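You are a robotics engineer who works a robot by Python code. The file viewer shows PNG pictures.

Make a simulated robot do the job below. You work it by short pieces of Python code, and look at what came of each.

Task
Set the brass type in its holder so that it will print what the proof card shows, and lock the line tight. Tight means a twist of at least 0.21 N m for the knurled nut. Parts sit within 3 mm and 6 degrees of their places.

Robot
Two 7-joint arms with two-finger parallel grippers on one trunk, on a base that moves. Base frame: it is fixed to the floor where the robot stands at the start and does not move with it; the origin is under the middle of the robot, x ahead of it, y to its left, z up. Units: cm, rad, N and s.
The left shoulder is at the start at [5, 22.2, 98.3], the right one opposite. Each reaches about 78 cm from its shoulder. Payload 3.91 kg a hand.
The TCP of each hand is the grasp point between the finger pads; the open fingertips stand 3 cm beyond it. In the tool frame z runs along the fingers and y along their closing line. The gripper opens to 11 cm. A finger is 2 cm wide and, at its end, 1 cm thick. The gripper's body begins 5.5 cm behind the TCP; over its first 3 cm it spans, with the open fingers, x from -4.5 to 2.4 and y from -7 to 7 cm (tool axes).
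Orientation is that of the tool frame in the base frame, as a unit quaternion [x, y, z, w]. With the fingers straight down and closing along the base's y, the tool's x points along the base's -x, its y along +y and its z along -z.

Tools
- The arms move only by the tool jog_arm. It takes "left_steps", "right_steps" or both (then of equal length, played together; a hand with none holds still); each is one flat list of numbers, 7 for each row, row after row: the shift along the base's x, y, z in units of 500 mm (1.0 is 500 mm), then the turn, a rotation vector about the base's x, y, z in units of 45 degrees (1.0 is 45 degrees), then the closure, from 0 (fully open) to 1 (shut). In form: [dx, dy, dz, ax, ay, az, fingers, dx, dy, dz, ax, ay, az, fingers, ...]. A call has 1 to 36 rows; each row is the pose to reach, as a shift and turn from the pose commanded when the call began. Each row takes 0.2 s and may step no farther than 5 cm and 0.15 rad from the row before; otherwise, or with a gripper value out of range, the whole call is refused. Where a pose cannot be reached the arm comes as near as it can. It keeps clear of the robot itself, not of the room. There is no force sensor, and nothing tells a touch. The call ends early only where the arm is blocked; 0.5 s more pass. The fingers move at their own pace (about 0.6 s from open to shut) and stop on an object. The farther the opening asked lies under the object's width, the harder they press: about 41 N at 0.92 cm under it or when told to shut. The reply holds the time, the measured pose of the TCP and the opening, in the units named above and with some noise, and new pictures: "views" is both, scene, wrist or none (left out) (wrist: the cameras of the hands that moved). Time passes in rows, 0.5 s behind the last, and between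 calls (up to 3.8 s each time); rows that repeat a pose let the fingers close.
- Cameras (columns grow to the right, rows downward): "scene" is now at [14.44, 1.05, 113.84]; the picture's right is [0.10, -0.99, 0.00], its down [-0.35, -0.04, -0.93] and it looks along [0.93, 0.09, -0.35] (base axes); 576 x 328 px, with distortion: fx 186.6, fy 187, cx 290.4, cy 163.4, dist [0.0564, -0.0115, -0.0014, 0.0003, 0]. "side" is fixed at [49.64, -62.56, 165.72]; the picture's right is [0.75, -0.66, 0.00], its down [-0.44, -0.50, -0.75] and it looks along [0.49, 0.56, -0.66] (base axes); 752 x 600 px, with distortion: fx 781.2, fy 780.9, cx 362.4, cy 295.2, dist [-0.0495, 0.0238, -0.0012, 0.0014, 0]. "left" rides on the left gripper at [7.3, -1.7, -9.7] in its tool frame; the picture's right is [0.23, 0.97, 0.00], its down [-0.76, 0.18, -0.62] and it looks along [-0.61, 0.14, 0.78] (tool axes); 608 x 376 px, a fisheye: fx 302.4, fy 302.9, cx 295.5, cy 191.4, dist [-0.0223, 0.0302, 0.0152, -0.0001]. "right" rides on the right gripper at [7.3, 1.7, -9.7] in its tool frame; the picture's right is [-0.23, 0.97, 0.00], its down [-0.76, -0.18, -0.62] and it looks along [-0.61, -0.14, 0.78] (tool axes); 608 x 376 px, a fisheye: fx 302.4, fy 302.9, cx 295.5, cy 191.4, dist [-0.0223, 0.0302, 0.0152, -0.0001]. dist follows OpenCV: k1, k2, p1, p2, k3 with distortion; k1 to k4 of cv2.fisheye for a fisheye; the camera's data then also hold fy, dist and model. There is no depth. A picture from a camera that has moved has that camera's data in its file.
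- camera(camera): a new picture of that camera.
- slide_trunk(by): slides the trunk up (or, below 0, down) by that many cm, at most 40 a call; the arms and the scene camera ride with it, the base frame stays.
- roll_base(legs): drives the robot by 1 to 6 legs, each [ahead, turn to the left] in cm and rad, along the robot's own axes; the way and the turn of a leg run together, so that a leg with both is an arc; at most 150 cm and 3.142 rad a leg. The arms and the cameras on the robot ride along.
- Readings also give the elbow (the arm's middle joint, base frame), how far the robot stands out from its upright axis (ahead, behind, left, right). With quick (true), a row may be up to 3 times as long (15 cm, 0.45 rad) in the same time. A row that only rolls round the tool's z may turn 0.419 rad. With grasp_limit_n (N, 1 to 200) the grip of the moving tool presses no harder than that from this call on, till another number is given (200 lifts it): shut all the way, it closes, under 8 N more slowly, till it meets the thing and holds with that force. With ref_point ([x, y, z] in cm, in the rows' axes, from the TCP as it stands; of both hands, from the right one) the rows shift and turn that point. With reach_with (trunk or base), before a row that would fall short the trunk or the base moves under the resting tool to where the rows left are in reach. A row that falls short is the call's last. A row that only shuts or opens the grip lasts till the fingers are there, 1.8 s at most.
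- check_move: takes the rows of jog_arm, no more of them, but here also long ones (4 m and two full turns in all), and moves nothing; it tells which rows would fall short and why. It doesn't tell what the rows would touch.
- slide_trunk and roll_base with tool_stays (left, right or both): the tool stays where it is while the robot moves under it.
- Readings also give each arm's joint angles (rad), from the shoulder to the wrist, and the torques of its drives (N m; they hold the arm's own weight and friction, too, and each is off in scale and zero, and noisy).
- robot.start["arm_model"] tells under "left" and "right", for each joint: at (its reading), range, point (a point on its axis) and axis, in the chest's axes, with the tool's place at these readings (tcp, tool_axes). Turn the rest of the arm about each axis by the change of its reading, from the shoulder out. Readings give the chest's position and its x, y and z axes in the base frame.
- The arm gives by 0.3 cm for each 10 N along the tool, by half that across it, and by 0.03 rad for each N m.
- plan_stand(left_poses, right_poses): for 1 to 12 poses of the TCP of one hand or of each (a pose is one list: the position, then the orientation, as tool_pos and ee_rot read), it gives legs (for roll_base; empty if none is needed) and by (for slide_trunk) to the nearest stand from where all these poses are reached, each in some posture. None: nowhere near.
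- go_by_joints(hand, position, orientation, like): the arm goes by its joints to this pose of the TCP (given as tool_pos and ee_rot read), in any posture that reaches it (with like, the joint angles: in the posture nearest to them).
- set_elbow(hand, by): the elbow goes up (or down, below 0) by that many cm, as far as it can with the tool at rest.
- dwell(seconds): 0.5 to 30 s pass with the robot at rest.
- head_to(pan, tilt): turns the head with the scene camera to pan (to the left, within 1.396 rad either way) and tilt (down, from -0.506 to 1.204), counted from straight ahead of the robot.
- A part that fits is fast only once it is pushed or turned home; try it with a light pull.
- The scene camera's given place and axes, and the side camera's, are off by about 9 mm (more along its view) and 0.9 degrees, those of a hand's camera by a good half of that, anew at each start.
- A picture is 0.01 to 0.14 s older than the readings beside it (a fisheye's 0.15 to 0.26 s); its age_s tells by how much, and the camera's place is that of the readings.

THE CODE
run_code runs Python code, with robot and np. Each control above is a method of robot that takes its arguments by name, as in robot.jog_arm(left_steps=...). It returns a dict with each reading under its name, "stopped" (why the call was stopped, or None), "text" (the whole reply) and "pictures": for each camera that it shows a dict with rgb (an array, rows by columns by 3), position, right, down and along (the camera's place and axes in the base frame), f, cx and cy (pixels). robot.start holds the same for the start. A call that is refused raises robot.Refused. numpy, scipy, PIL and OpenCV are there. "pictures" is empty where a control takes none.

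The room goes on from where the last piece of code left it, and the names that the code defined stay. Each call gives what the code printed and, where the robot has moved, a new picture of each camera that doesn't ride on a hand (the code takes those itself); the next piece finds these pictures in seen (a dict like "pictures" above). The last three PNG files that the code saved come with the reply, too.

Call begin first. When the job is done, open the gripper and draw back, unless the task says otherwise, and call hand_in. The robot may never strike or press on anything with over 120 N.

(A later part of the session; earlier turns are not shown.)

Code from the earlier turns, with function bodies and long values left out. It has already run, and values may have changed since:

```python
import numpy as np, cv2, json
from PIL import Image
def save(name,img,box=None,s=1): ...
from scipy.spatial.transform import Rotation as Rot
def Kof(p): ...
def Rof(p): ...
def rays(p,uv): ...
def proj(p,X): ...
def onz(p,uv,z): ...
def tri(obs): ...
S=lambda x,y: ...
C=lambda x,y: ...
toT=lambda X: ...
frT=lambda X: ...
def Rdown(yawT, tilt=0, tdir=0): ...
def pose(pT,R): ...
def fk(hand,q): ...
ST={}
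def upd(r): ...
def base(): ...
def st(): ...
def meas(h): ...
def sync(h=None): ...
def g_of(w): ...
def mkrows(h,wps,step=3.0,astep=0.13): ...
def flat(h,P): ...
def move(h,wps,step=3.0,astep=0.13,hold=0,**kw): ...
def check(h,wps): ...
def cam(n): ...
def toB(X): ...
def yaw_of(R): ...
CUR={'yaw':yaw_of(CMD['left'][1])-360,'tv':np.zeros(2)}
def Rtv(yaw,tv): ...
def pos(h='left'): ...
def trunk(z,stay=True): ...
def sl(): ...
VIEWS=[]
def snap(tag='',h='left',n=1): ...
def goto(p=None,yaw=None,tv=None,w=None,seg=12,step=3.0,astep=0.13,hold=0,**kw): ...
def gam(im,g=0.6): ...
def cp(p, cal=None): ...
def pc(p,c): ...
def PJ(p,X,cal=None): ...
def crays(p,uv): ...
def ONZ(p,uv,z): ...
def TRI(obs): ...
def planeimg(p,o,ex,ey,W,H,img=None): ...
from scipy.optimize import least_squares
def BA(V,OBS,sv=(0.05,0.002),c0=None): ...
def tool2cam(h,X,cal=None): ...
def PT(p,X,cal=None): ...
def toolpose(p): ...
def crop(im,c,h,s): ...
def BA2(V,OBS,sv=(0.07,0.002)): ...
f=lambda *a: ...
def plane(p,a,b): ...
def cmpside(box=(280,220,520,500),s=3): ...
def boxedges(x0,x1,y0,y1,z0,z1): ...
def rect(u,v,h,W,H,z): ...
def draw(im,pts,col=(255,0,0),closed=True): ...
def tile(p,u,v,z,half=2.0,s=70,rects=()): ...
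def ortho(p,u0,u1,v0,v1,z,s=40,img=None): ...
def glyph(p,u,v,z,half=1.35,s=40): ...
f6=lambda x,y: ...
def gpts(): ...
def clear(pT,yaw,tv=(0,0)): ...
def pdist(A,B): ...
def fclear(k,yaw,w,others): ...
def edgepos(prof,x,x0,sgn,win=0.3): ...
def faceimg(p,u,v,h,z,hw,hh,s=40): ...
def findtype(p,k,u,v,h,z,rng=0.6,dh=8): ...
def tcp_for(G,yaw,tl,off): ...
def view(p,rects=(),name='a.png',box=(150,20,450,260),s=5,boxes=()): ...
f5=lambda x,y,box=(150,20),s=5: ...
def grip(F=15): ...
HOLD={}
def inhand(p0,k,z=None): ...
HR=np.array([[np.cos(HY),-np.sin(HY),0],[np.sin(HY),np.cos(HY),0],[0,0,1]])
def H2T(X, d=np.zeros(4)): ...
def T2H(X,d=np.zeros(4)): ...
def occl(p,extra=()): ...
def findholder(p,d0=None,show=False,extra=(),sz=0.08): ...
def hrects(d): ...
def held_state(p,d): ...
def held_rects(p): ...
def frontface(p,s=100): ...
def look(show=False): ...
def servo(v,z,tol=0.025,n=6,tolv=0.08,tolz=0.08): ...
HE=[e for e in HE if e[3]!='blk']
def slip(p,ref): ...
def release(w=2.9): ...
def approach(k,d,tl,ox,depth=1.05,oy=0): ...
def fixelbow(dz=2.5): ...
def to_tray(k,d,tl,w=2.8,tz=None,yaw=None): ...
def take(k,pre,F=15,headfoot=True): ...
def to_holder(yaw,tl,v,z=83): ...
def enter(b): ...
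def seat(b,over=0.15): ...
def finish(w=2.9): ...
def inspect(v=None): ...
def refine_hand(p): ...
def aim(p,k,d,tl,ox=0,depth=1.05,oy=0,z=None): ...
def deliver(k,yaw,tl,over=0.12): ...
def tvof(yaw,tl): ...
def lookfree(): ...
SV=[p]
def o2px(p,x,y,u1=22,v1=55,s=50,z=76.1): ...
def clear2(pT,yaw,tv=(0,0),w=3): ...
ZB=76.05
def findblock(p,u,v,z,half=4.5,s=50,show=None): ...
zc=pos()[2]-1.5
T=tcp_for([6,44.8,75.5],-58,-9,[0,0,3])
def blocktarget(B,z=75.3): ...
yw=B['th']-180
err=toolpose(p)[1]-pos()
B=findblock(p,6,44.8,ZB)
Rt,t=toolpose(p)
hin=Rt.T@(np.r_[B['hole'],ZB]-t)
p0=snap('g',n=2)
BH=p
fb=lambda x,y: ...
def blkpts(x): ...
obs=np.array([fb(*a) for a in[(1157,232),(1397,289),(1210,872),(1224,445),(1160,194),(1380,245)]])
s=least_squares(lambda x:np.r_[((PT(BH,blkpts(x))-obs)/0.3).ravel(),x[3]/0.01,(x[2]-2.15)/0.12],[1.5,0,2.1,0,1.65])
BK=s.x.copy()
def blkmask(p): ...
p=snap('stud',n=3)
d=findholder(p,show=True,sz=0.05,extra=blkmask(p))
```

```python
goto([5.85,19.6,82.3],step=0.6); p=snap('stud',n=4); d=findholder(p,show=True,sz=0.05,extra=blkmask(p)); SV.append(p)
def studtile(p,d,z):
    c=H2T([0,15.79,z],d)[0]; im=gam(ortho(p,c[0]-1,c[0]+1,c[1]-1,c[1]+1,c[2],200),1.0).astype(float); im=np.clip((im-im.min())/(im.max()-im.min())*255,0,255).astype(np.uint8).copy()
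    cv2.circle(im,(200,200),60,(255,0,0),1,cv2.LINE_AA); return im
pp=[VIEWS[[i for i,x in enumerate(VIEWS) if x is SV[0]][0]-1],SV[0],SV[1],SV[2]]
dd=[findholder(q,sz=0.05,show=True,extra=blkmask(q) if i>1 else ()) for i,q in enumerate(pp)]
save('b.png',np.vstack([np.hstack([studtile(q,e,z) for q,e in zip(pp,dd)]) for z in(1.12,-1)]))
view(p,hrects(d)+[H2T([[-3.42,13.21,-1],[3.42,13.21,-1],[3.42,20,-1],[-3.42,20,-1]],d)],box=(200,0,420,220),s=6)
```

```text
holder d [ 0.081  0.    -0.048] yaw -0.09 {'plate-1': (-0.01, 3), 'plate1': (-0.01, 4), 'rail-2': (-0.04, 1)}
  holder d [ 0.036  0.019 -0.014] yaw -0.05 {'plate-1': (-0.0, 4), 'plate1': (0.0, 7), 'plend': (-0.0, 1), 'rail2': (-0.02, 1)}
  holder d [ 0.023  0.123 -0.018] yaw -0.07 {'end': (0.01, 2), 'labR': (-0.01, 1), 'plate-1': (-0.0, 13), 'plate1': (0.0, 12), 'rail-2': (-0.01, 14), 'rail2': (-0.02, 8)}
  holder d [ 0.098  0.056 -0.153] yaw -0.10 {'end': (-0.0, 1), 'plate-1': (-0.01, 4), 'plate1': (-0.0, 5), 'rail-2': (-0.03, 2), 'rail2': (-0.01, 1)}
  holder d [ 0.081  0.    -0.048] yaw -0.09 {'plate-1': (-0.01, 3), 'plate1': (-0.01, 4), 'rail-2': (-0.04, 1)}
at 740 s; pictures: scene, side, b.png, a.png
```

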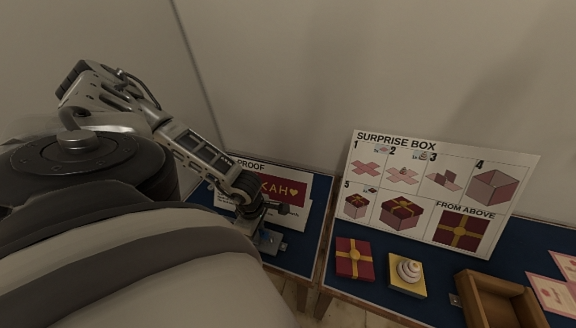

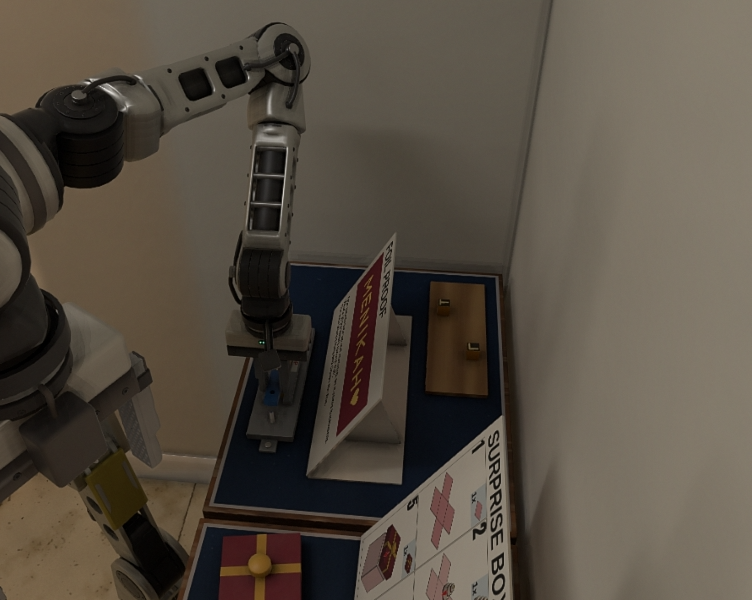

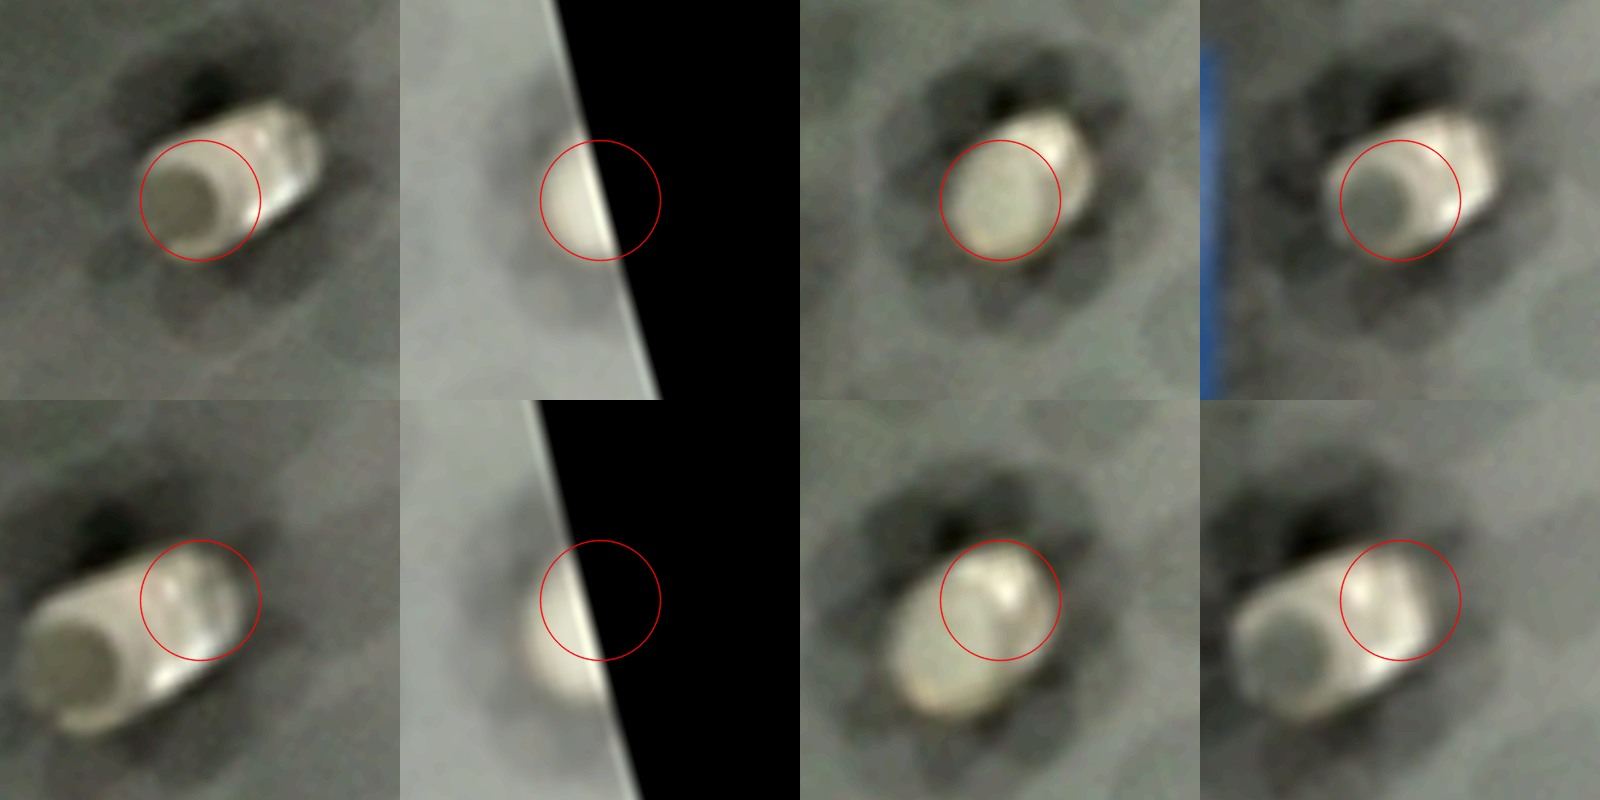

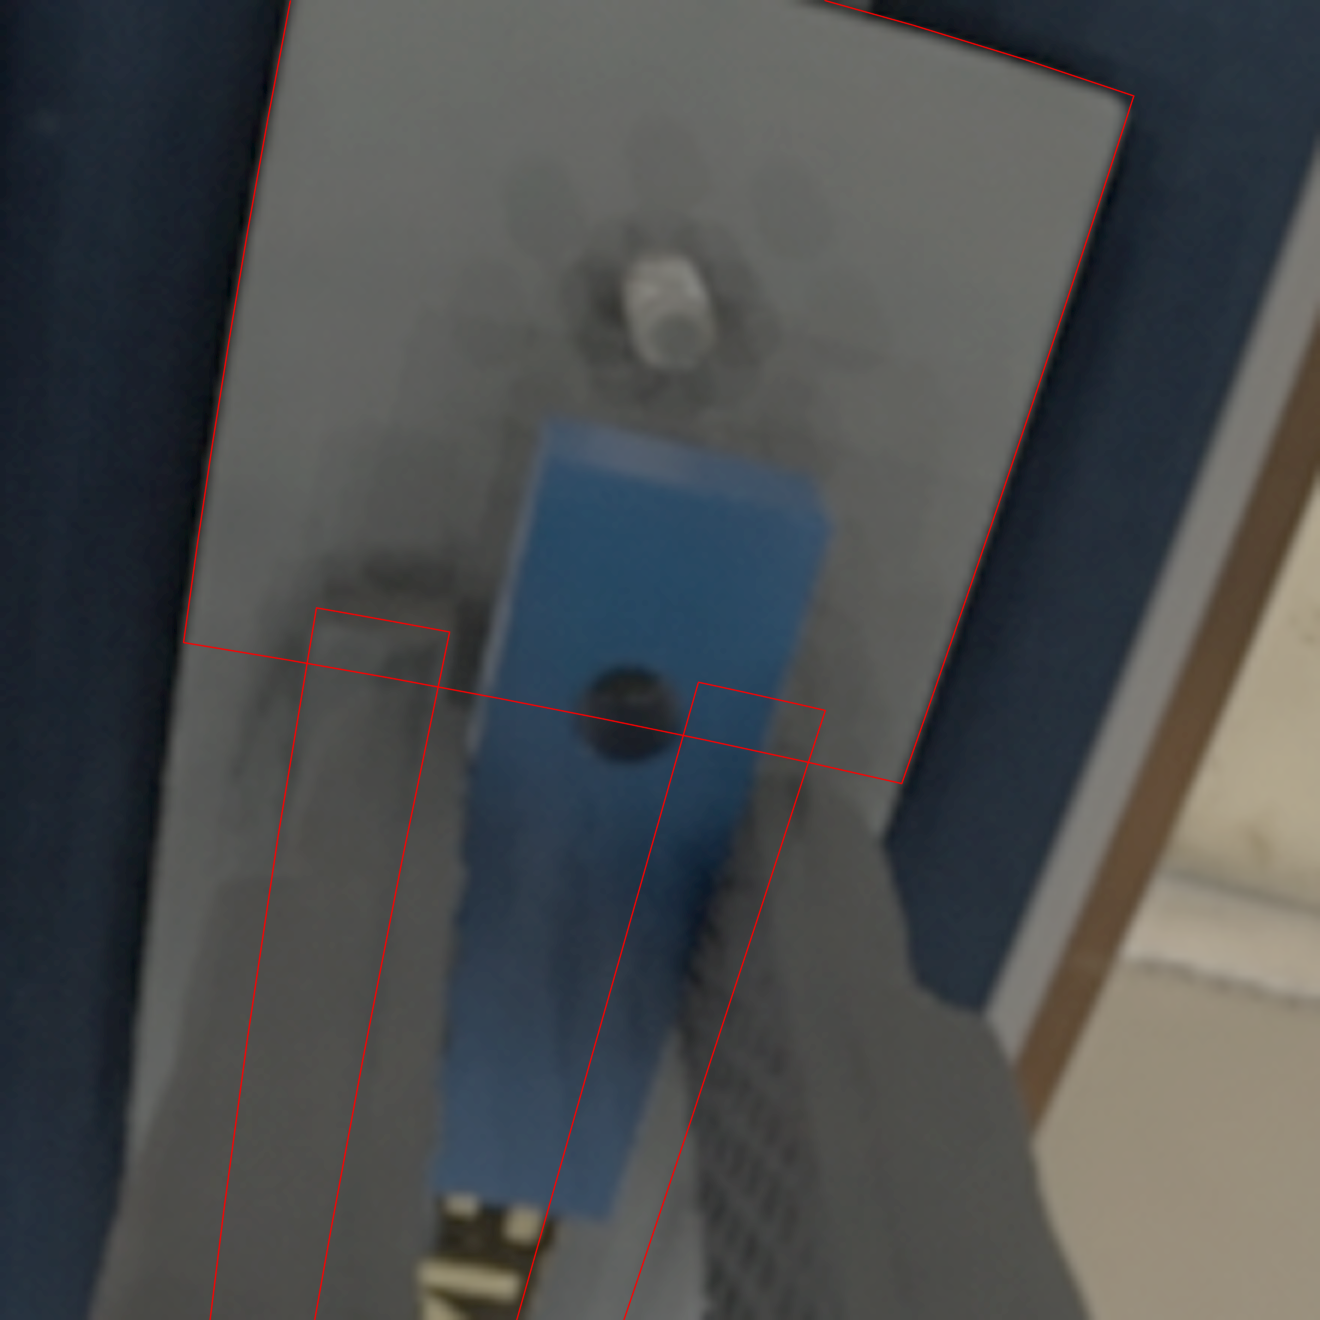

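```python
STUD=np.array([0,15.84,1.2])
HE+=[([a,13.21,-1],[a+0.8,13.21,-1],[0,-1,0],'plend') for a in(-3.1,-2.2,1.4,2.3)]
def blook(show=False):
    p=snap('b',n=2); d=findholder(p,show=show,sz=0.05,extra=blkmask(p)); Rt,t=toolpose(p)
    h=T2H(t+Rt@[BK[0],BK[1],BK[2]+1],d)[0]; e=T2H(t+Rt@[BK[0]+BK[4]-6.2,BK[1]+0.0,BK[2]+1],d)[0]
    print('  hole',h,'end',e,'| cmd',pos(),'d',d[:3],'tq',ST['left_joint torques']); return p,d,h,e
def bslip(p,ref=None):
    ref=BREF if ref is None else ref; out=[]
    for X in([BK[0]+BK[4],BK[1],BK[2]],[BK[0]+BK[4]-6.2,BK[1],BK[2]]):
        c=np.round(PT(ref,X)[0]).astype(int); fn=lambda im,m:cv2.resize((im[c[1]-7-m:c[1]+8+m,c[0]-10-m:c[0]+11+m].astype(np.float32)@np.float32([-1,0,1])),None,fx=5,fy=5,interpolation=cv2.INTER_CUBIC)
        m=cv2.matchTemplate(fn(p['rgb'],6),fn(ref['rgb'],0),cv2.TM_CCOEFF_NORMED)[:,25:36]; i,j=np.unravel_index(m.argmax(),m.shape); out.append((i-30)/5)
    print('  block slip px',out); return max(np.abs(out))
goto([5.85,17.4,82.3],step=0.6)
for i in range(7):
    p,d,h,e=blook(i==0); er=STUD+[0,0,0.25]-h; yw=np.degrees(np.arctan2(-(e-h)[0],(e-h)[1]))
    if abs(er[0])<0.04 and abs(er[1])<0.05 and abs(er[2])<0.1 and abs(yw)<0.5: break
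    if i<6: goto(pos()+HR@(er*0.85),yaw=CUR['yaw']-(yw if abs(yw)>0.3 else 0),step=0.4)
BREF=p; print(yw)
def brects(p):
    Rt,t=toolpose(p); return [np.array([t+Rt@[BK[0]+BK[4]+a,BK[1]+b_,BK[2]] for a,b_ in[(0,-1),(0,1),(-6.2,1),(-6.2,-1)]])]
view(p,hrects(d)+brects(p)+[H2T([[-3.42,13.21,-1],[3.42,13.21,-1],[3.42,20,-1],[-3.42,20,-1]],d)],box=(200,0,420,230),s=6)
```

```text
holder d [ 0.049 -0.174 -0.035] yaw -0.06 {'plate-1': (-0.01, 2), 'plate1': (-0.0, 4), 'plend': (0.0, 6), 'rail-2': (-0.05, 1)}
  hole [-0.104 16.099  1.912] end [-0.091 20.608  1.91 ] | cmd [ 5.85 17.4  82.3 ] d [ 0.049 -0.174 -0.035] tq [3.89, 2.26, 4.32, 2.4, -0.01, -0.07, -0.06]
  hole [-0.003 15.854  1.576] end [ 0.012 20.363  1.563] | cmd [ 5.939 17.181 81.907] d [ 0.012 -0.141  0.045] tq [3.94, 2.25, 4.12, 2.3, -0.01, -0.1, -0.08]
  hole [ 0.023 15.809  1.496] end [ 0.039 20.318  1.492] | cmd [ 5.941 17.169 81.8  ] d [0.045 0.018 0.038] tq [3.81, 1.79, 4.22, 2.4, 0.01, -0.1, -0.03]
-0.20773339869750637
at 745 s; pictures: scene, side, a.png
```

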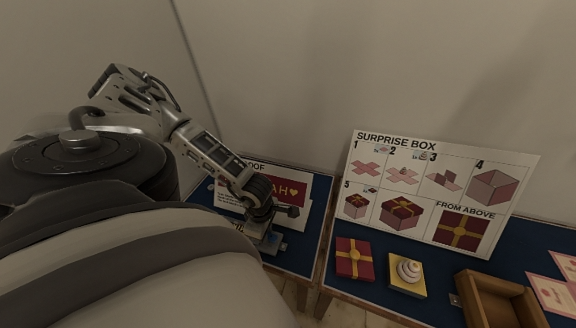

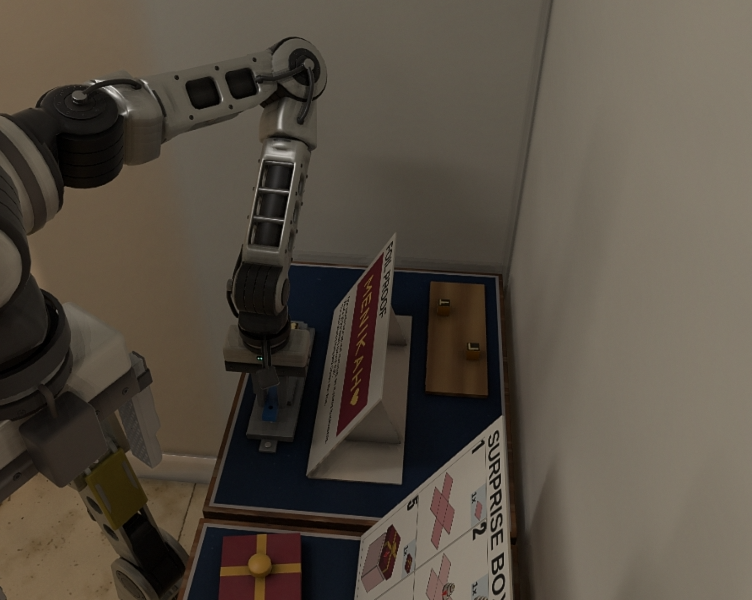

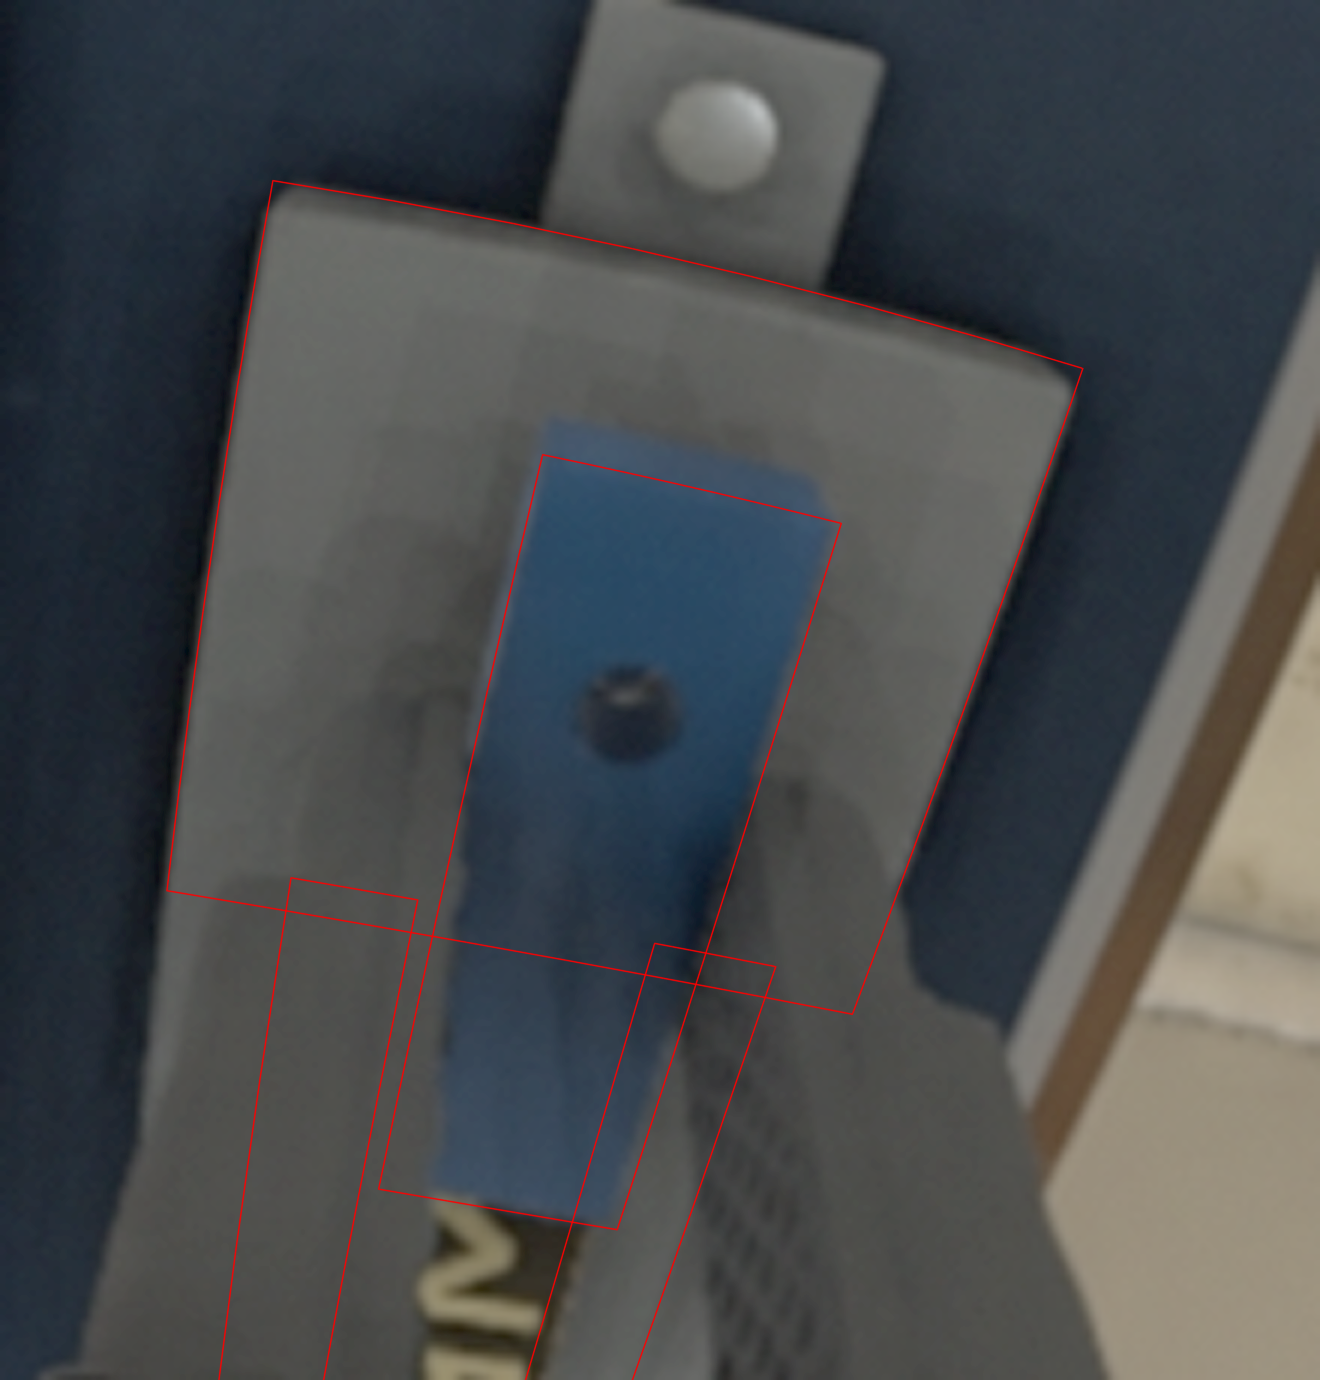

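```python
for a,b_,n,nm in HE:
    if nm=='plend': a[2]=b_[2]=-1.92
q=pp[0]; dq=findholder(q,sz=0.05,show=True); print(cp(q)[1])
for i in range(7):
    p,d,h,e=blook(i==0); er=STUD+[0,0,0.22]-h; yw=np.degrees(np.arctan2(-(e-h)[0],(e-h)[1]))
    if abs(er[0])<0.04 and abs(er[1])<0.045 and abs(er[2])<0.12 and abs(yw)<0.5: break
    if i<6: goto(pos()+HR@(er*0.85),yaw=CUR['yaw']-(yw if abs(yw)>0.3 else 0),step=0.4)
BREF=p
c=H2T([0,21.5,1.4],d)[0]; r_=findtype(p,'M',c[0],c[1],0,c[2]); print(T2H([r_[0],r_[1],c[2]],d),r_[3])
view(p,hrects(d)+brects(p)+[H2T([[-3.42,13.21,-1],[3.42,13.21,-1],[3.42,20,-1],[-3.42,20,-1]],d),H2T([[-1,20.44,1.4],[1,20.44,1.4],[1,22.6,1.4],[-1,22.6,1.4]],d)],box=(200,0,420,230),s=6)
```

```text
holder d [ 0.036  0.03  -0.014] yaw -0.05 {'plate-1': (-0.0, 4), 'plate1': (0.0, 7), 'plend': (-0.0, 3), 'rail2': (-0.02, 1)}
[ 7.422 13.069 89.578]
  holder d [0.038 0.165 0.037] yaw -0.02 {'plate-1': (0.01, 2), 'plate1': (0.01, 3), 'plend': (-0.0, 6)}
  hole [ 0.023 15.657  1.496] end [ 0.042 20.167  1.492] | cmd [ 5.941 17.169 81.8  ] d [0.038 0.165 0.037] tq [3.98, 2.11, 4.15, 2.5, 0.01, -0.09, -0.05]
  hole [-0.008 15.809  1.43 ] end [ 0.01  20.318  1.42 ] | cmd [ 5.921 17.324 81.736] d [ 0.068 -0.036  0.007] tq [4.01, 1.52, 4.22, 2.4, 0.0, -0.06, -0.06]
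[[-0.023 21.539  1.4  ]] 0.662274956703186
at 748 s; pictures: scene, side, a.png
```

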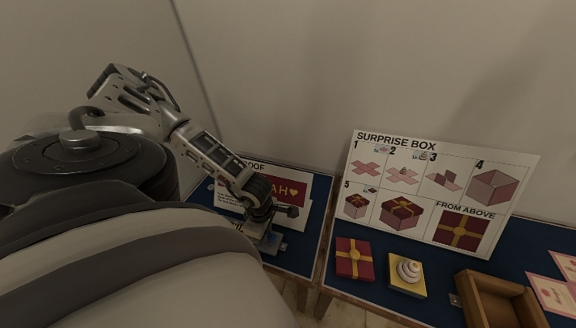

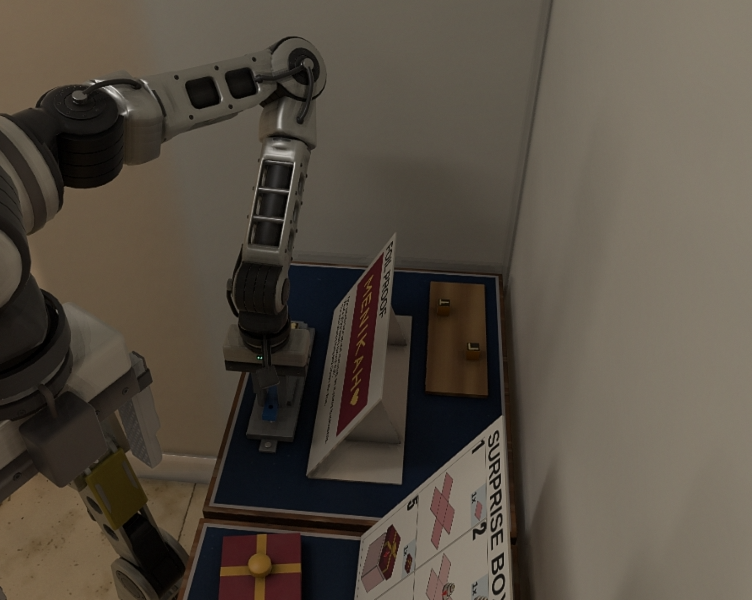

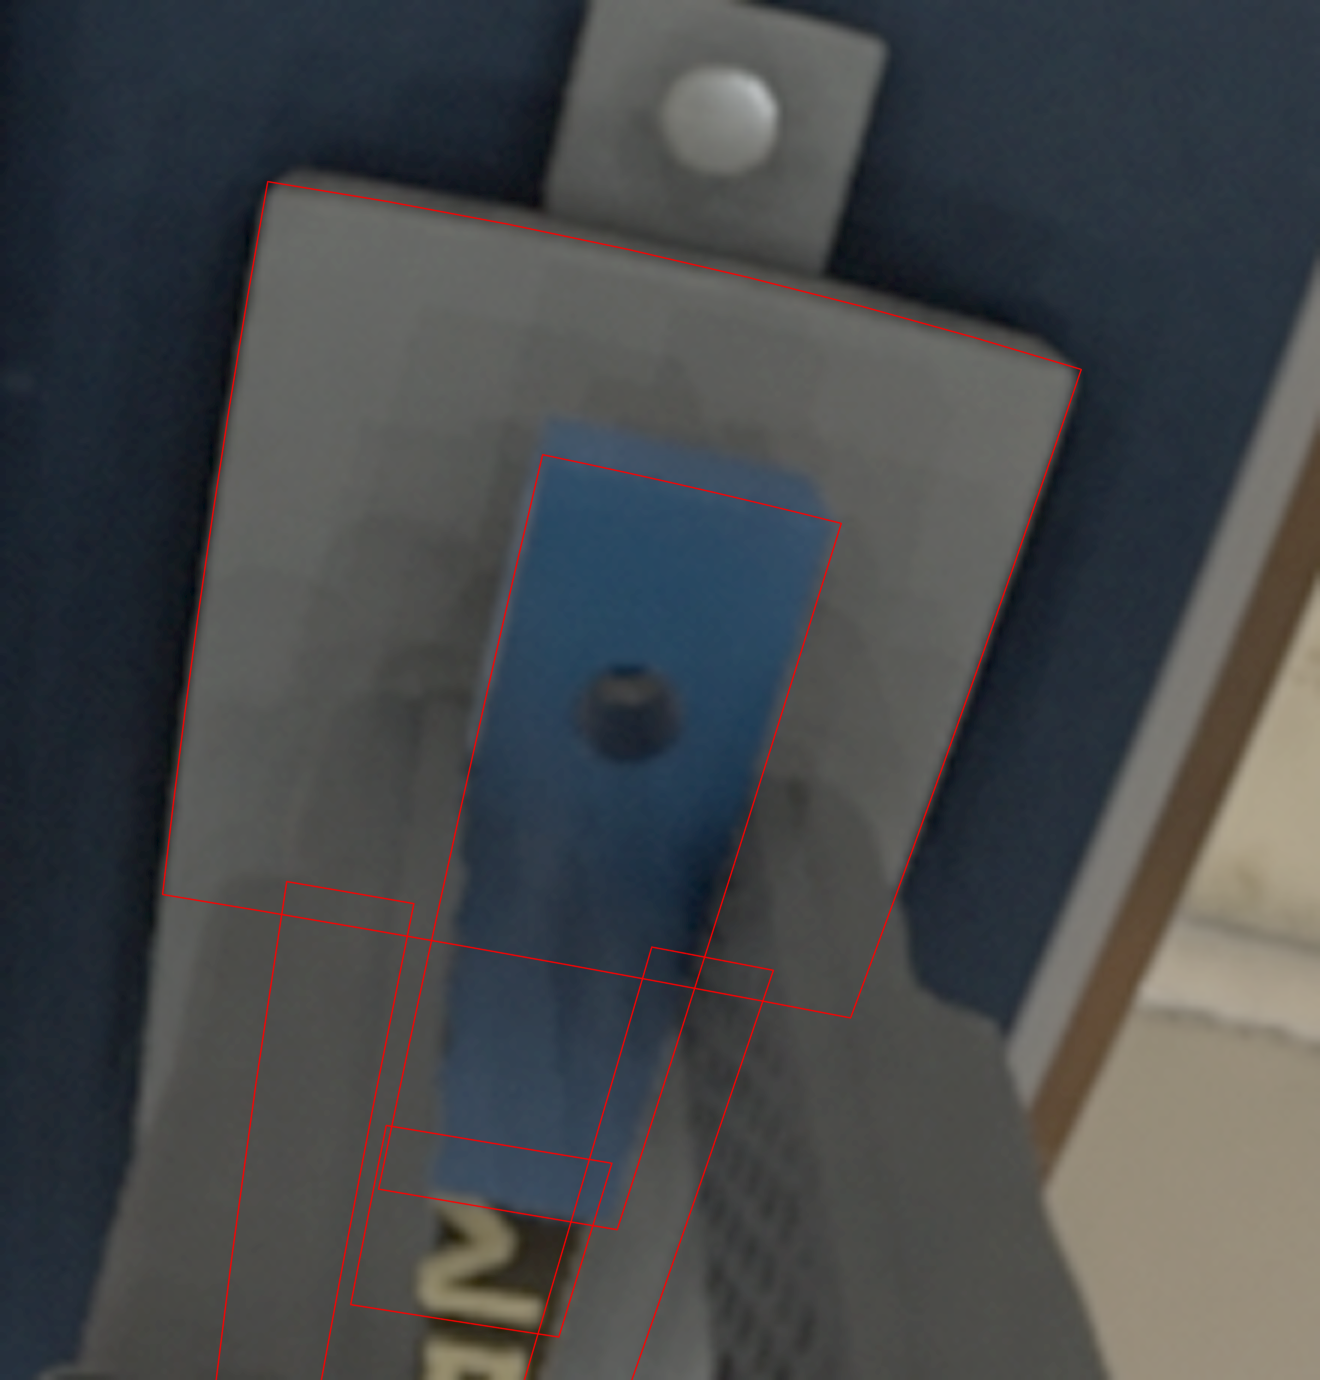

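```python
import inspect as _insp
print(pos(), CUR)
p,d,h,e=blook()
print(d,h,e)
print(bslip(p))
st()
```

```text
[ 5.921 17.324 81.736] {'yaw': np.float64(-90.0), 'tv': array([0., 0.])}
  hole [-0.005 15.802  1.428] end [ 0.012 20.312  1.418] | cmd [ 5.921 17.324 81.736] d [ 0.075 -0.034  0.007] tq [3.69, 2.06, 4.2, 2.27, -0.01, -0.08, -0.08]
[ 0.075 -0.034  0.007  0.   ] [-0.005 15.802  1.428] [ 0.012 20.312  1.418]
  block slip px [np.float64(-0.2), np.float64(0.0)]
0.2
base T [-28.21   0.18 -30.16] stands [50.1, 29.3, 58.1, 38.4] chest z 121.84
left tcp [ 5.832 17.342 81.61 ] xyaw -90.0 z [-0.009 -0.001 -1.   ] w 1.89 elb [  6.338  40.073 118.77 ] q [1.258, 1.436, -2.224, 2.281, -2.342, 0.932, 0.084]
right tcp [  6.145 -31.335 126.77 ] xyaw 149.7 z [ 0.  0. -1.] w 11.0 elb [-17.161 -42.489 132.82 ] q [1.957, 0.38, -1.332, 1.328, -1.288, 2.014, -2.086]
at 749 s; pictures: scene, side
```

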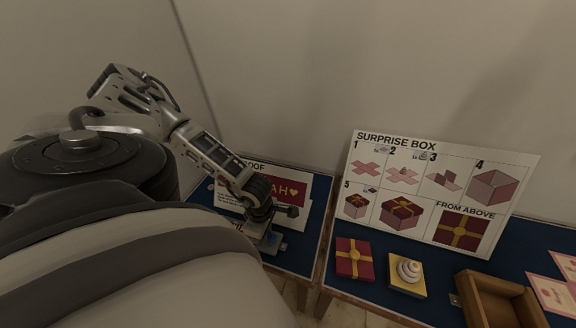

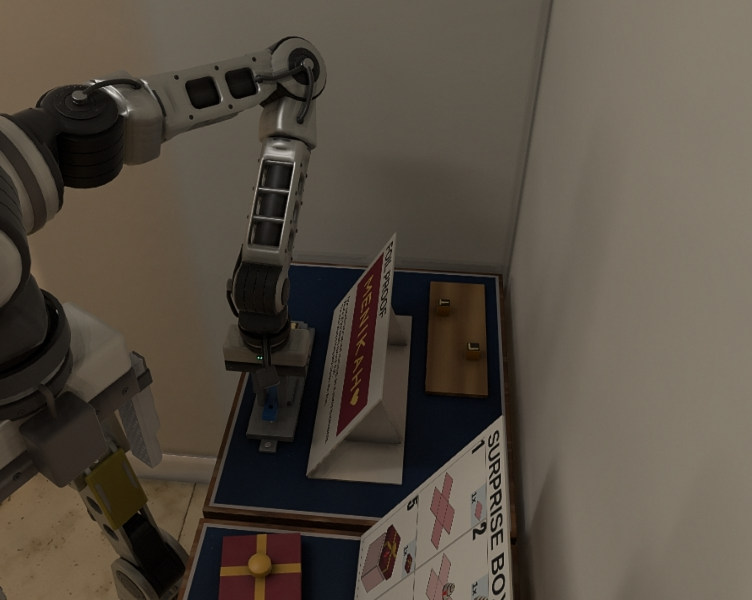

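```python
goto((None,17.35,81.15),step=0.2)
p,d,h,e=blook(); s=bslip(p)
save('a.png',gam(p['rgb']),(200,100,460,376),3)
print(BK)
```

```text
hole [ 0.026 15.821  0.801] end [ 0.044 20.33   0.796] | cmd [ 5.921 17.35  81.15 ] d [0.005 0.028 0.001] tq [4.16, 2.12, 4.18, 2.37, -0.01, -0.09, -0.05]
  block slip px [np.float64(0.0), np.float64(0.4)]
[1.505 0.021 2.256 0.007 1.69 ]
at 751 s; pictures: scene, side, a.png
```

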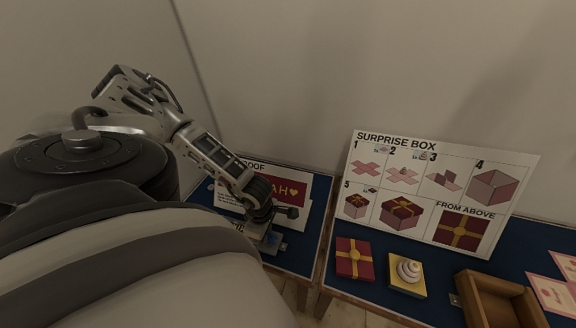

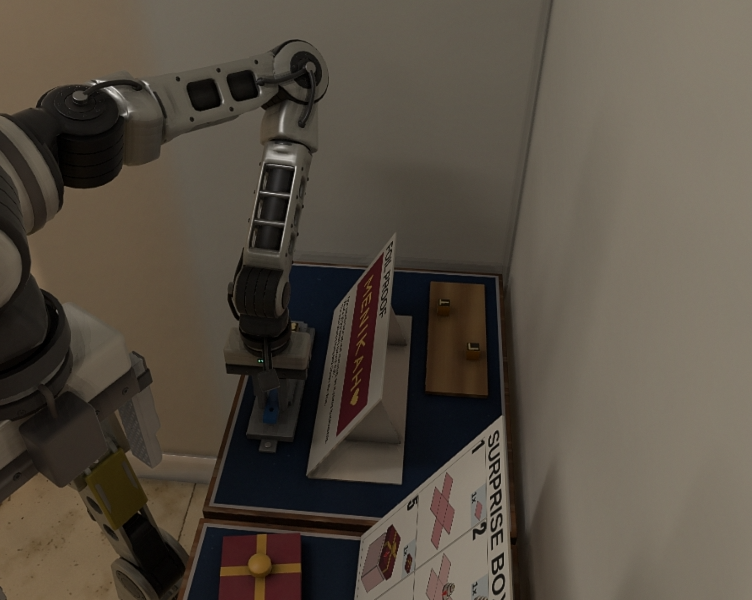

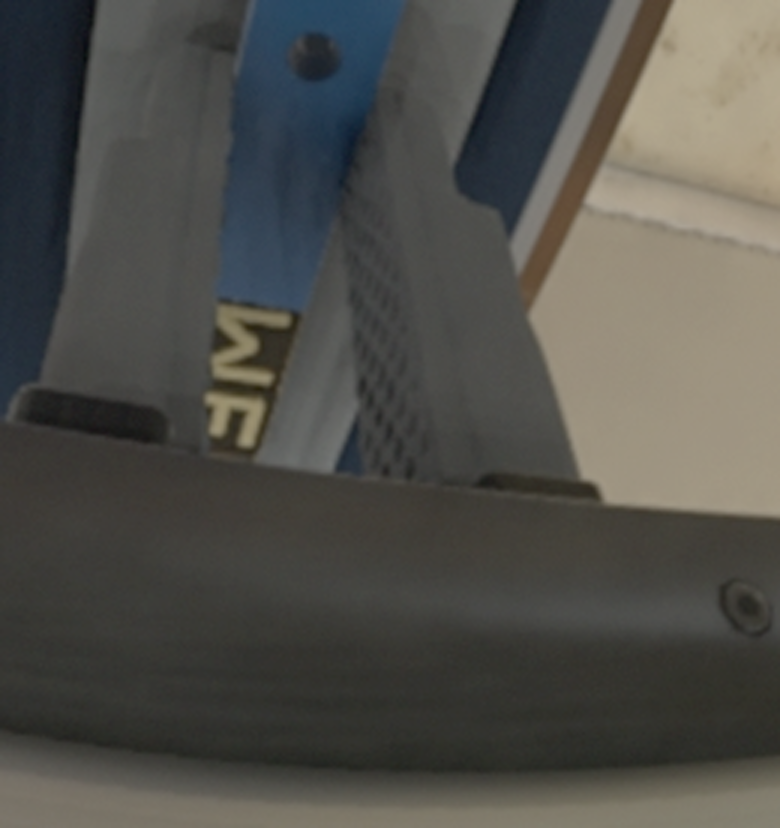

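```python
for z in (80.6,80.1,79.7):
    goto((None,None,z),step=0.2)
    p,d,h,e=blook(); s=bslip(p)
    if s>1.2: print('slip'); break
save('a.png',gam(p['rgb']),(200,40,460,280),3)
```

```text
hole [-0.027 15.846  0.221] end [-0.005 20.355  0.223] | cmd [ 5.921 17.35  80.6  ] d [-0.009 -0.052 -0.04 ] tq [4.15, 2.41, 4.12, 2.46, 0.01, -0.12, -0.06]
  block slip px [np.float64(0.0), np.float64(-0.4)]
  hole [-0.002 15.866 -0.204] end [ 0.018 20.376 -0.203] | cmd [ 5.921 17.35  80.1  ] d [ 0.06   0.09  -0.017] tq [4.07, 2.31, 4.28, 2.63, -0.01, -0.1, -0.03]
  block slip px [np.float64(-0.2), np.float64(-0.4)]
  hole [ 0.003 15.852 -0.649] end [ 0.021 20.361 -0.654] | cmd [ 5.921 17.35  79.7  ] d [-0.069 -0.059 -0.1  ] tq [4.01, 2.63, 4.2, 2.32, -0.06, -0.09, -0.06]
  block slip px [np.float64(-0.2), np.float64(-0.4)]
at 757 s; pictures: scene, side, a.png
```

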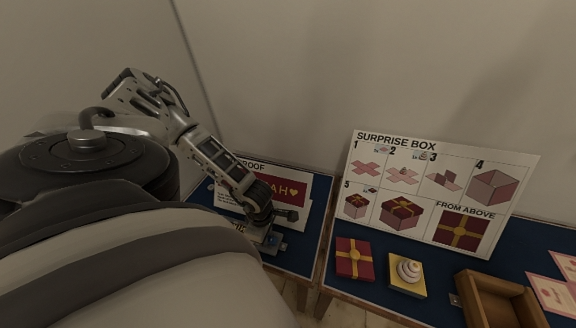

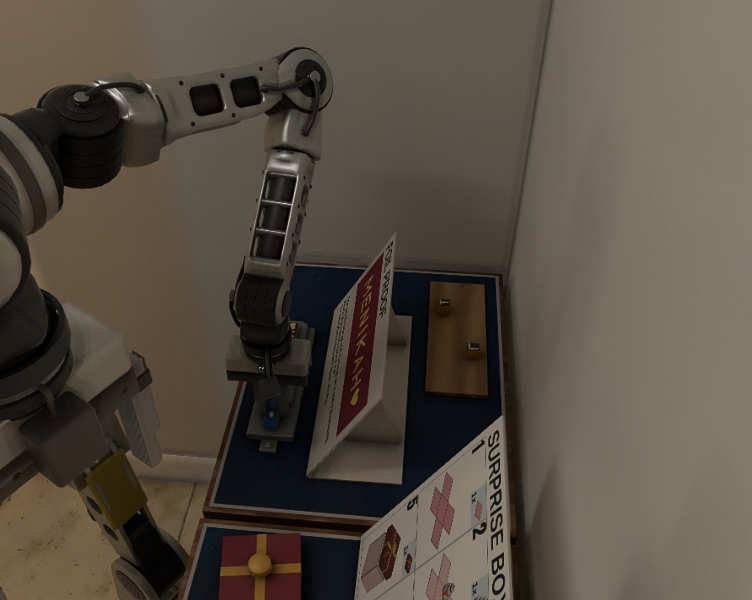

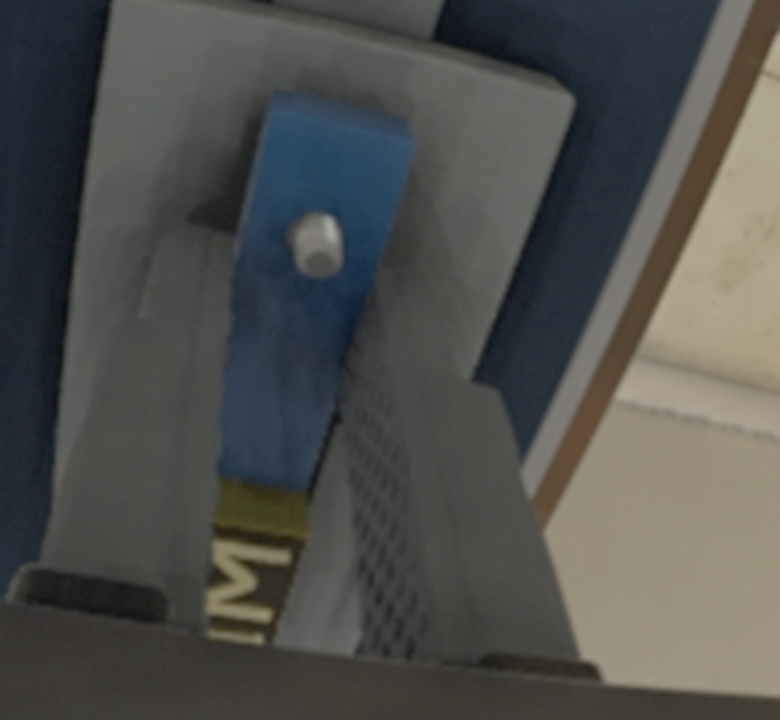

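```python
goto((None,None,79.35),step=0.15)
p,d,h,e=blook(); s=bslip(p)
release(3.0)
goto((None,None,83.3),step=0.8)
p=snap('blk',n=2)
save('a.png',gam(p['rgb']),(200,40,460,280),3)
```

```text
hole [ 0.006 15.856 -0.796] end [ 0.024 20.365 -0.797] | cmd [ 5.921 17.35  79.35 ] d [ 0.114 -0.027 -0.012] tq [3.49, 1.79, 3.53, 1.74, -0.04, -0.36, -0.07]
  block slip px [np.float64(0.0), np.float64(-0.6)]
at 762 s; pictures: scene, side, a.png
```

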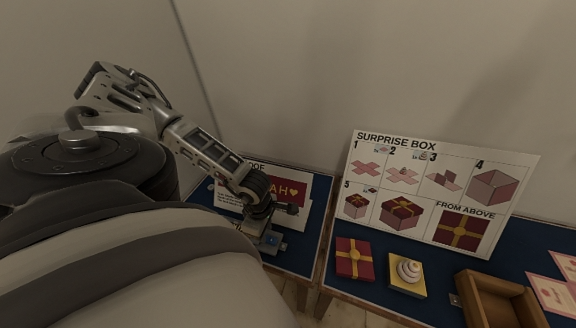

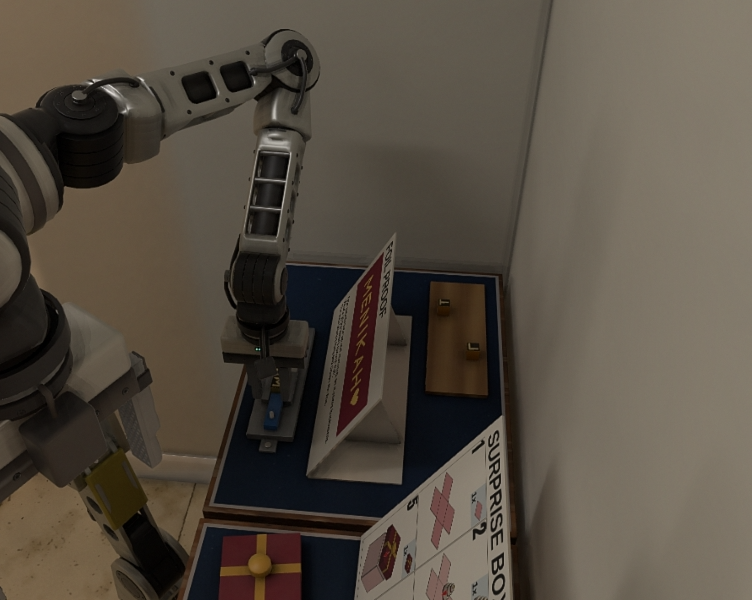

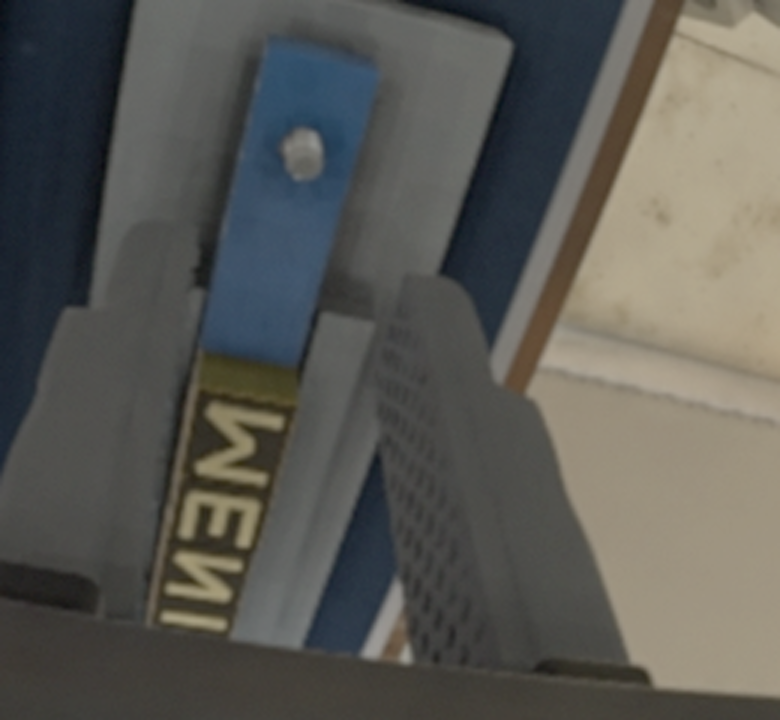

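```python
goto((None,None,84.0),w=7,step=1)
pA=snap('blkA',n=3); dA=findholder(pA,show=True,sz=0.05,extra=[PJ(pA,H2T([[a,b,c] for a in(-1.1,1.1) for b in(14,20.5) for c in(-1,0.1)],np.zeros(4)))])
def blkrect(d,z): return H2T([[-1,14.15,z],[1,14.15,z],[1,20.35,z],[-1,20.35,z]],d)
view(pA,[blkrect(dA,0)]+hrects(dA),'a.png',(220,30,420,230),5)
goto((5.0,17.5,85.0),yaw=-170,step=1.5)
pB=snap('blkB',n=3); 
st()
view(pB,[blkrect(dA,0)]+hrects(dA),'b.png',(180,20,440,220),5)
```

```text
holder d [ 0.108 -0.005  0.101] yaw -0.06 {'labR': (-0.08, 1), 'plate-1': (-0.0, 9), 'plate1': (0.0, 9), 'plend': (0.0, 6), 'rail-2': (-0.01, 7), 'rail2': (-0.02, 5)}
base T [-28.21   0.18 -30.16] stands [50.1, 29.3, 58.2, 38.4] chest z 121.84
left tcp [ 4.798 17.552 85.01 ] xyaw -170.0 z [ 0.  0. -1.] w 7.01 elb [  4.315  41.436 119.88 ] q [1.229, 1.541, -2.115, 2.4, -2.311, 1.03, -1.361]
right tcp [  6.131 -31.335 126.77 ] xyaw 149.7 z [ 0.  0. -1.] w 11.0 elb [-17.044 -42.789 132.86 ] q [1.957, 0.38, -1.332, 1.328, -1.288, 2.014, -2.086]
at 768 s; pictures: scene, side, a.png, b.png
```

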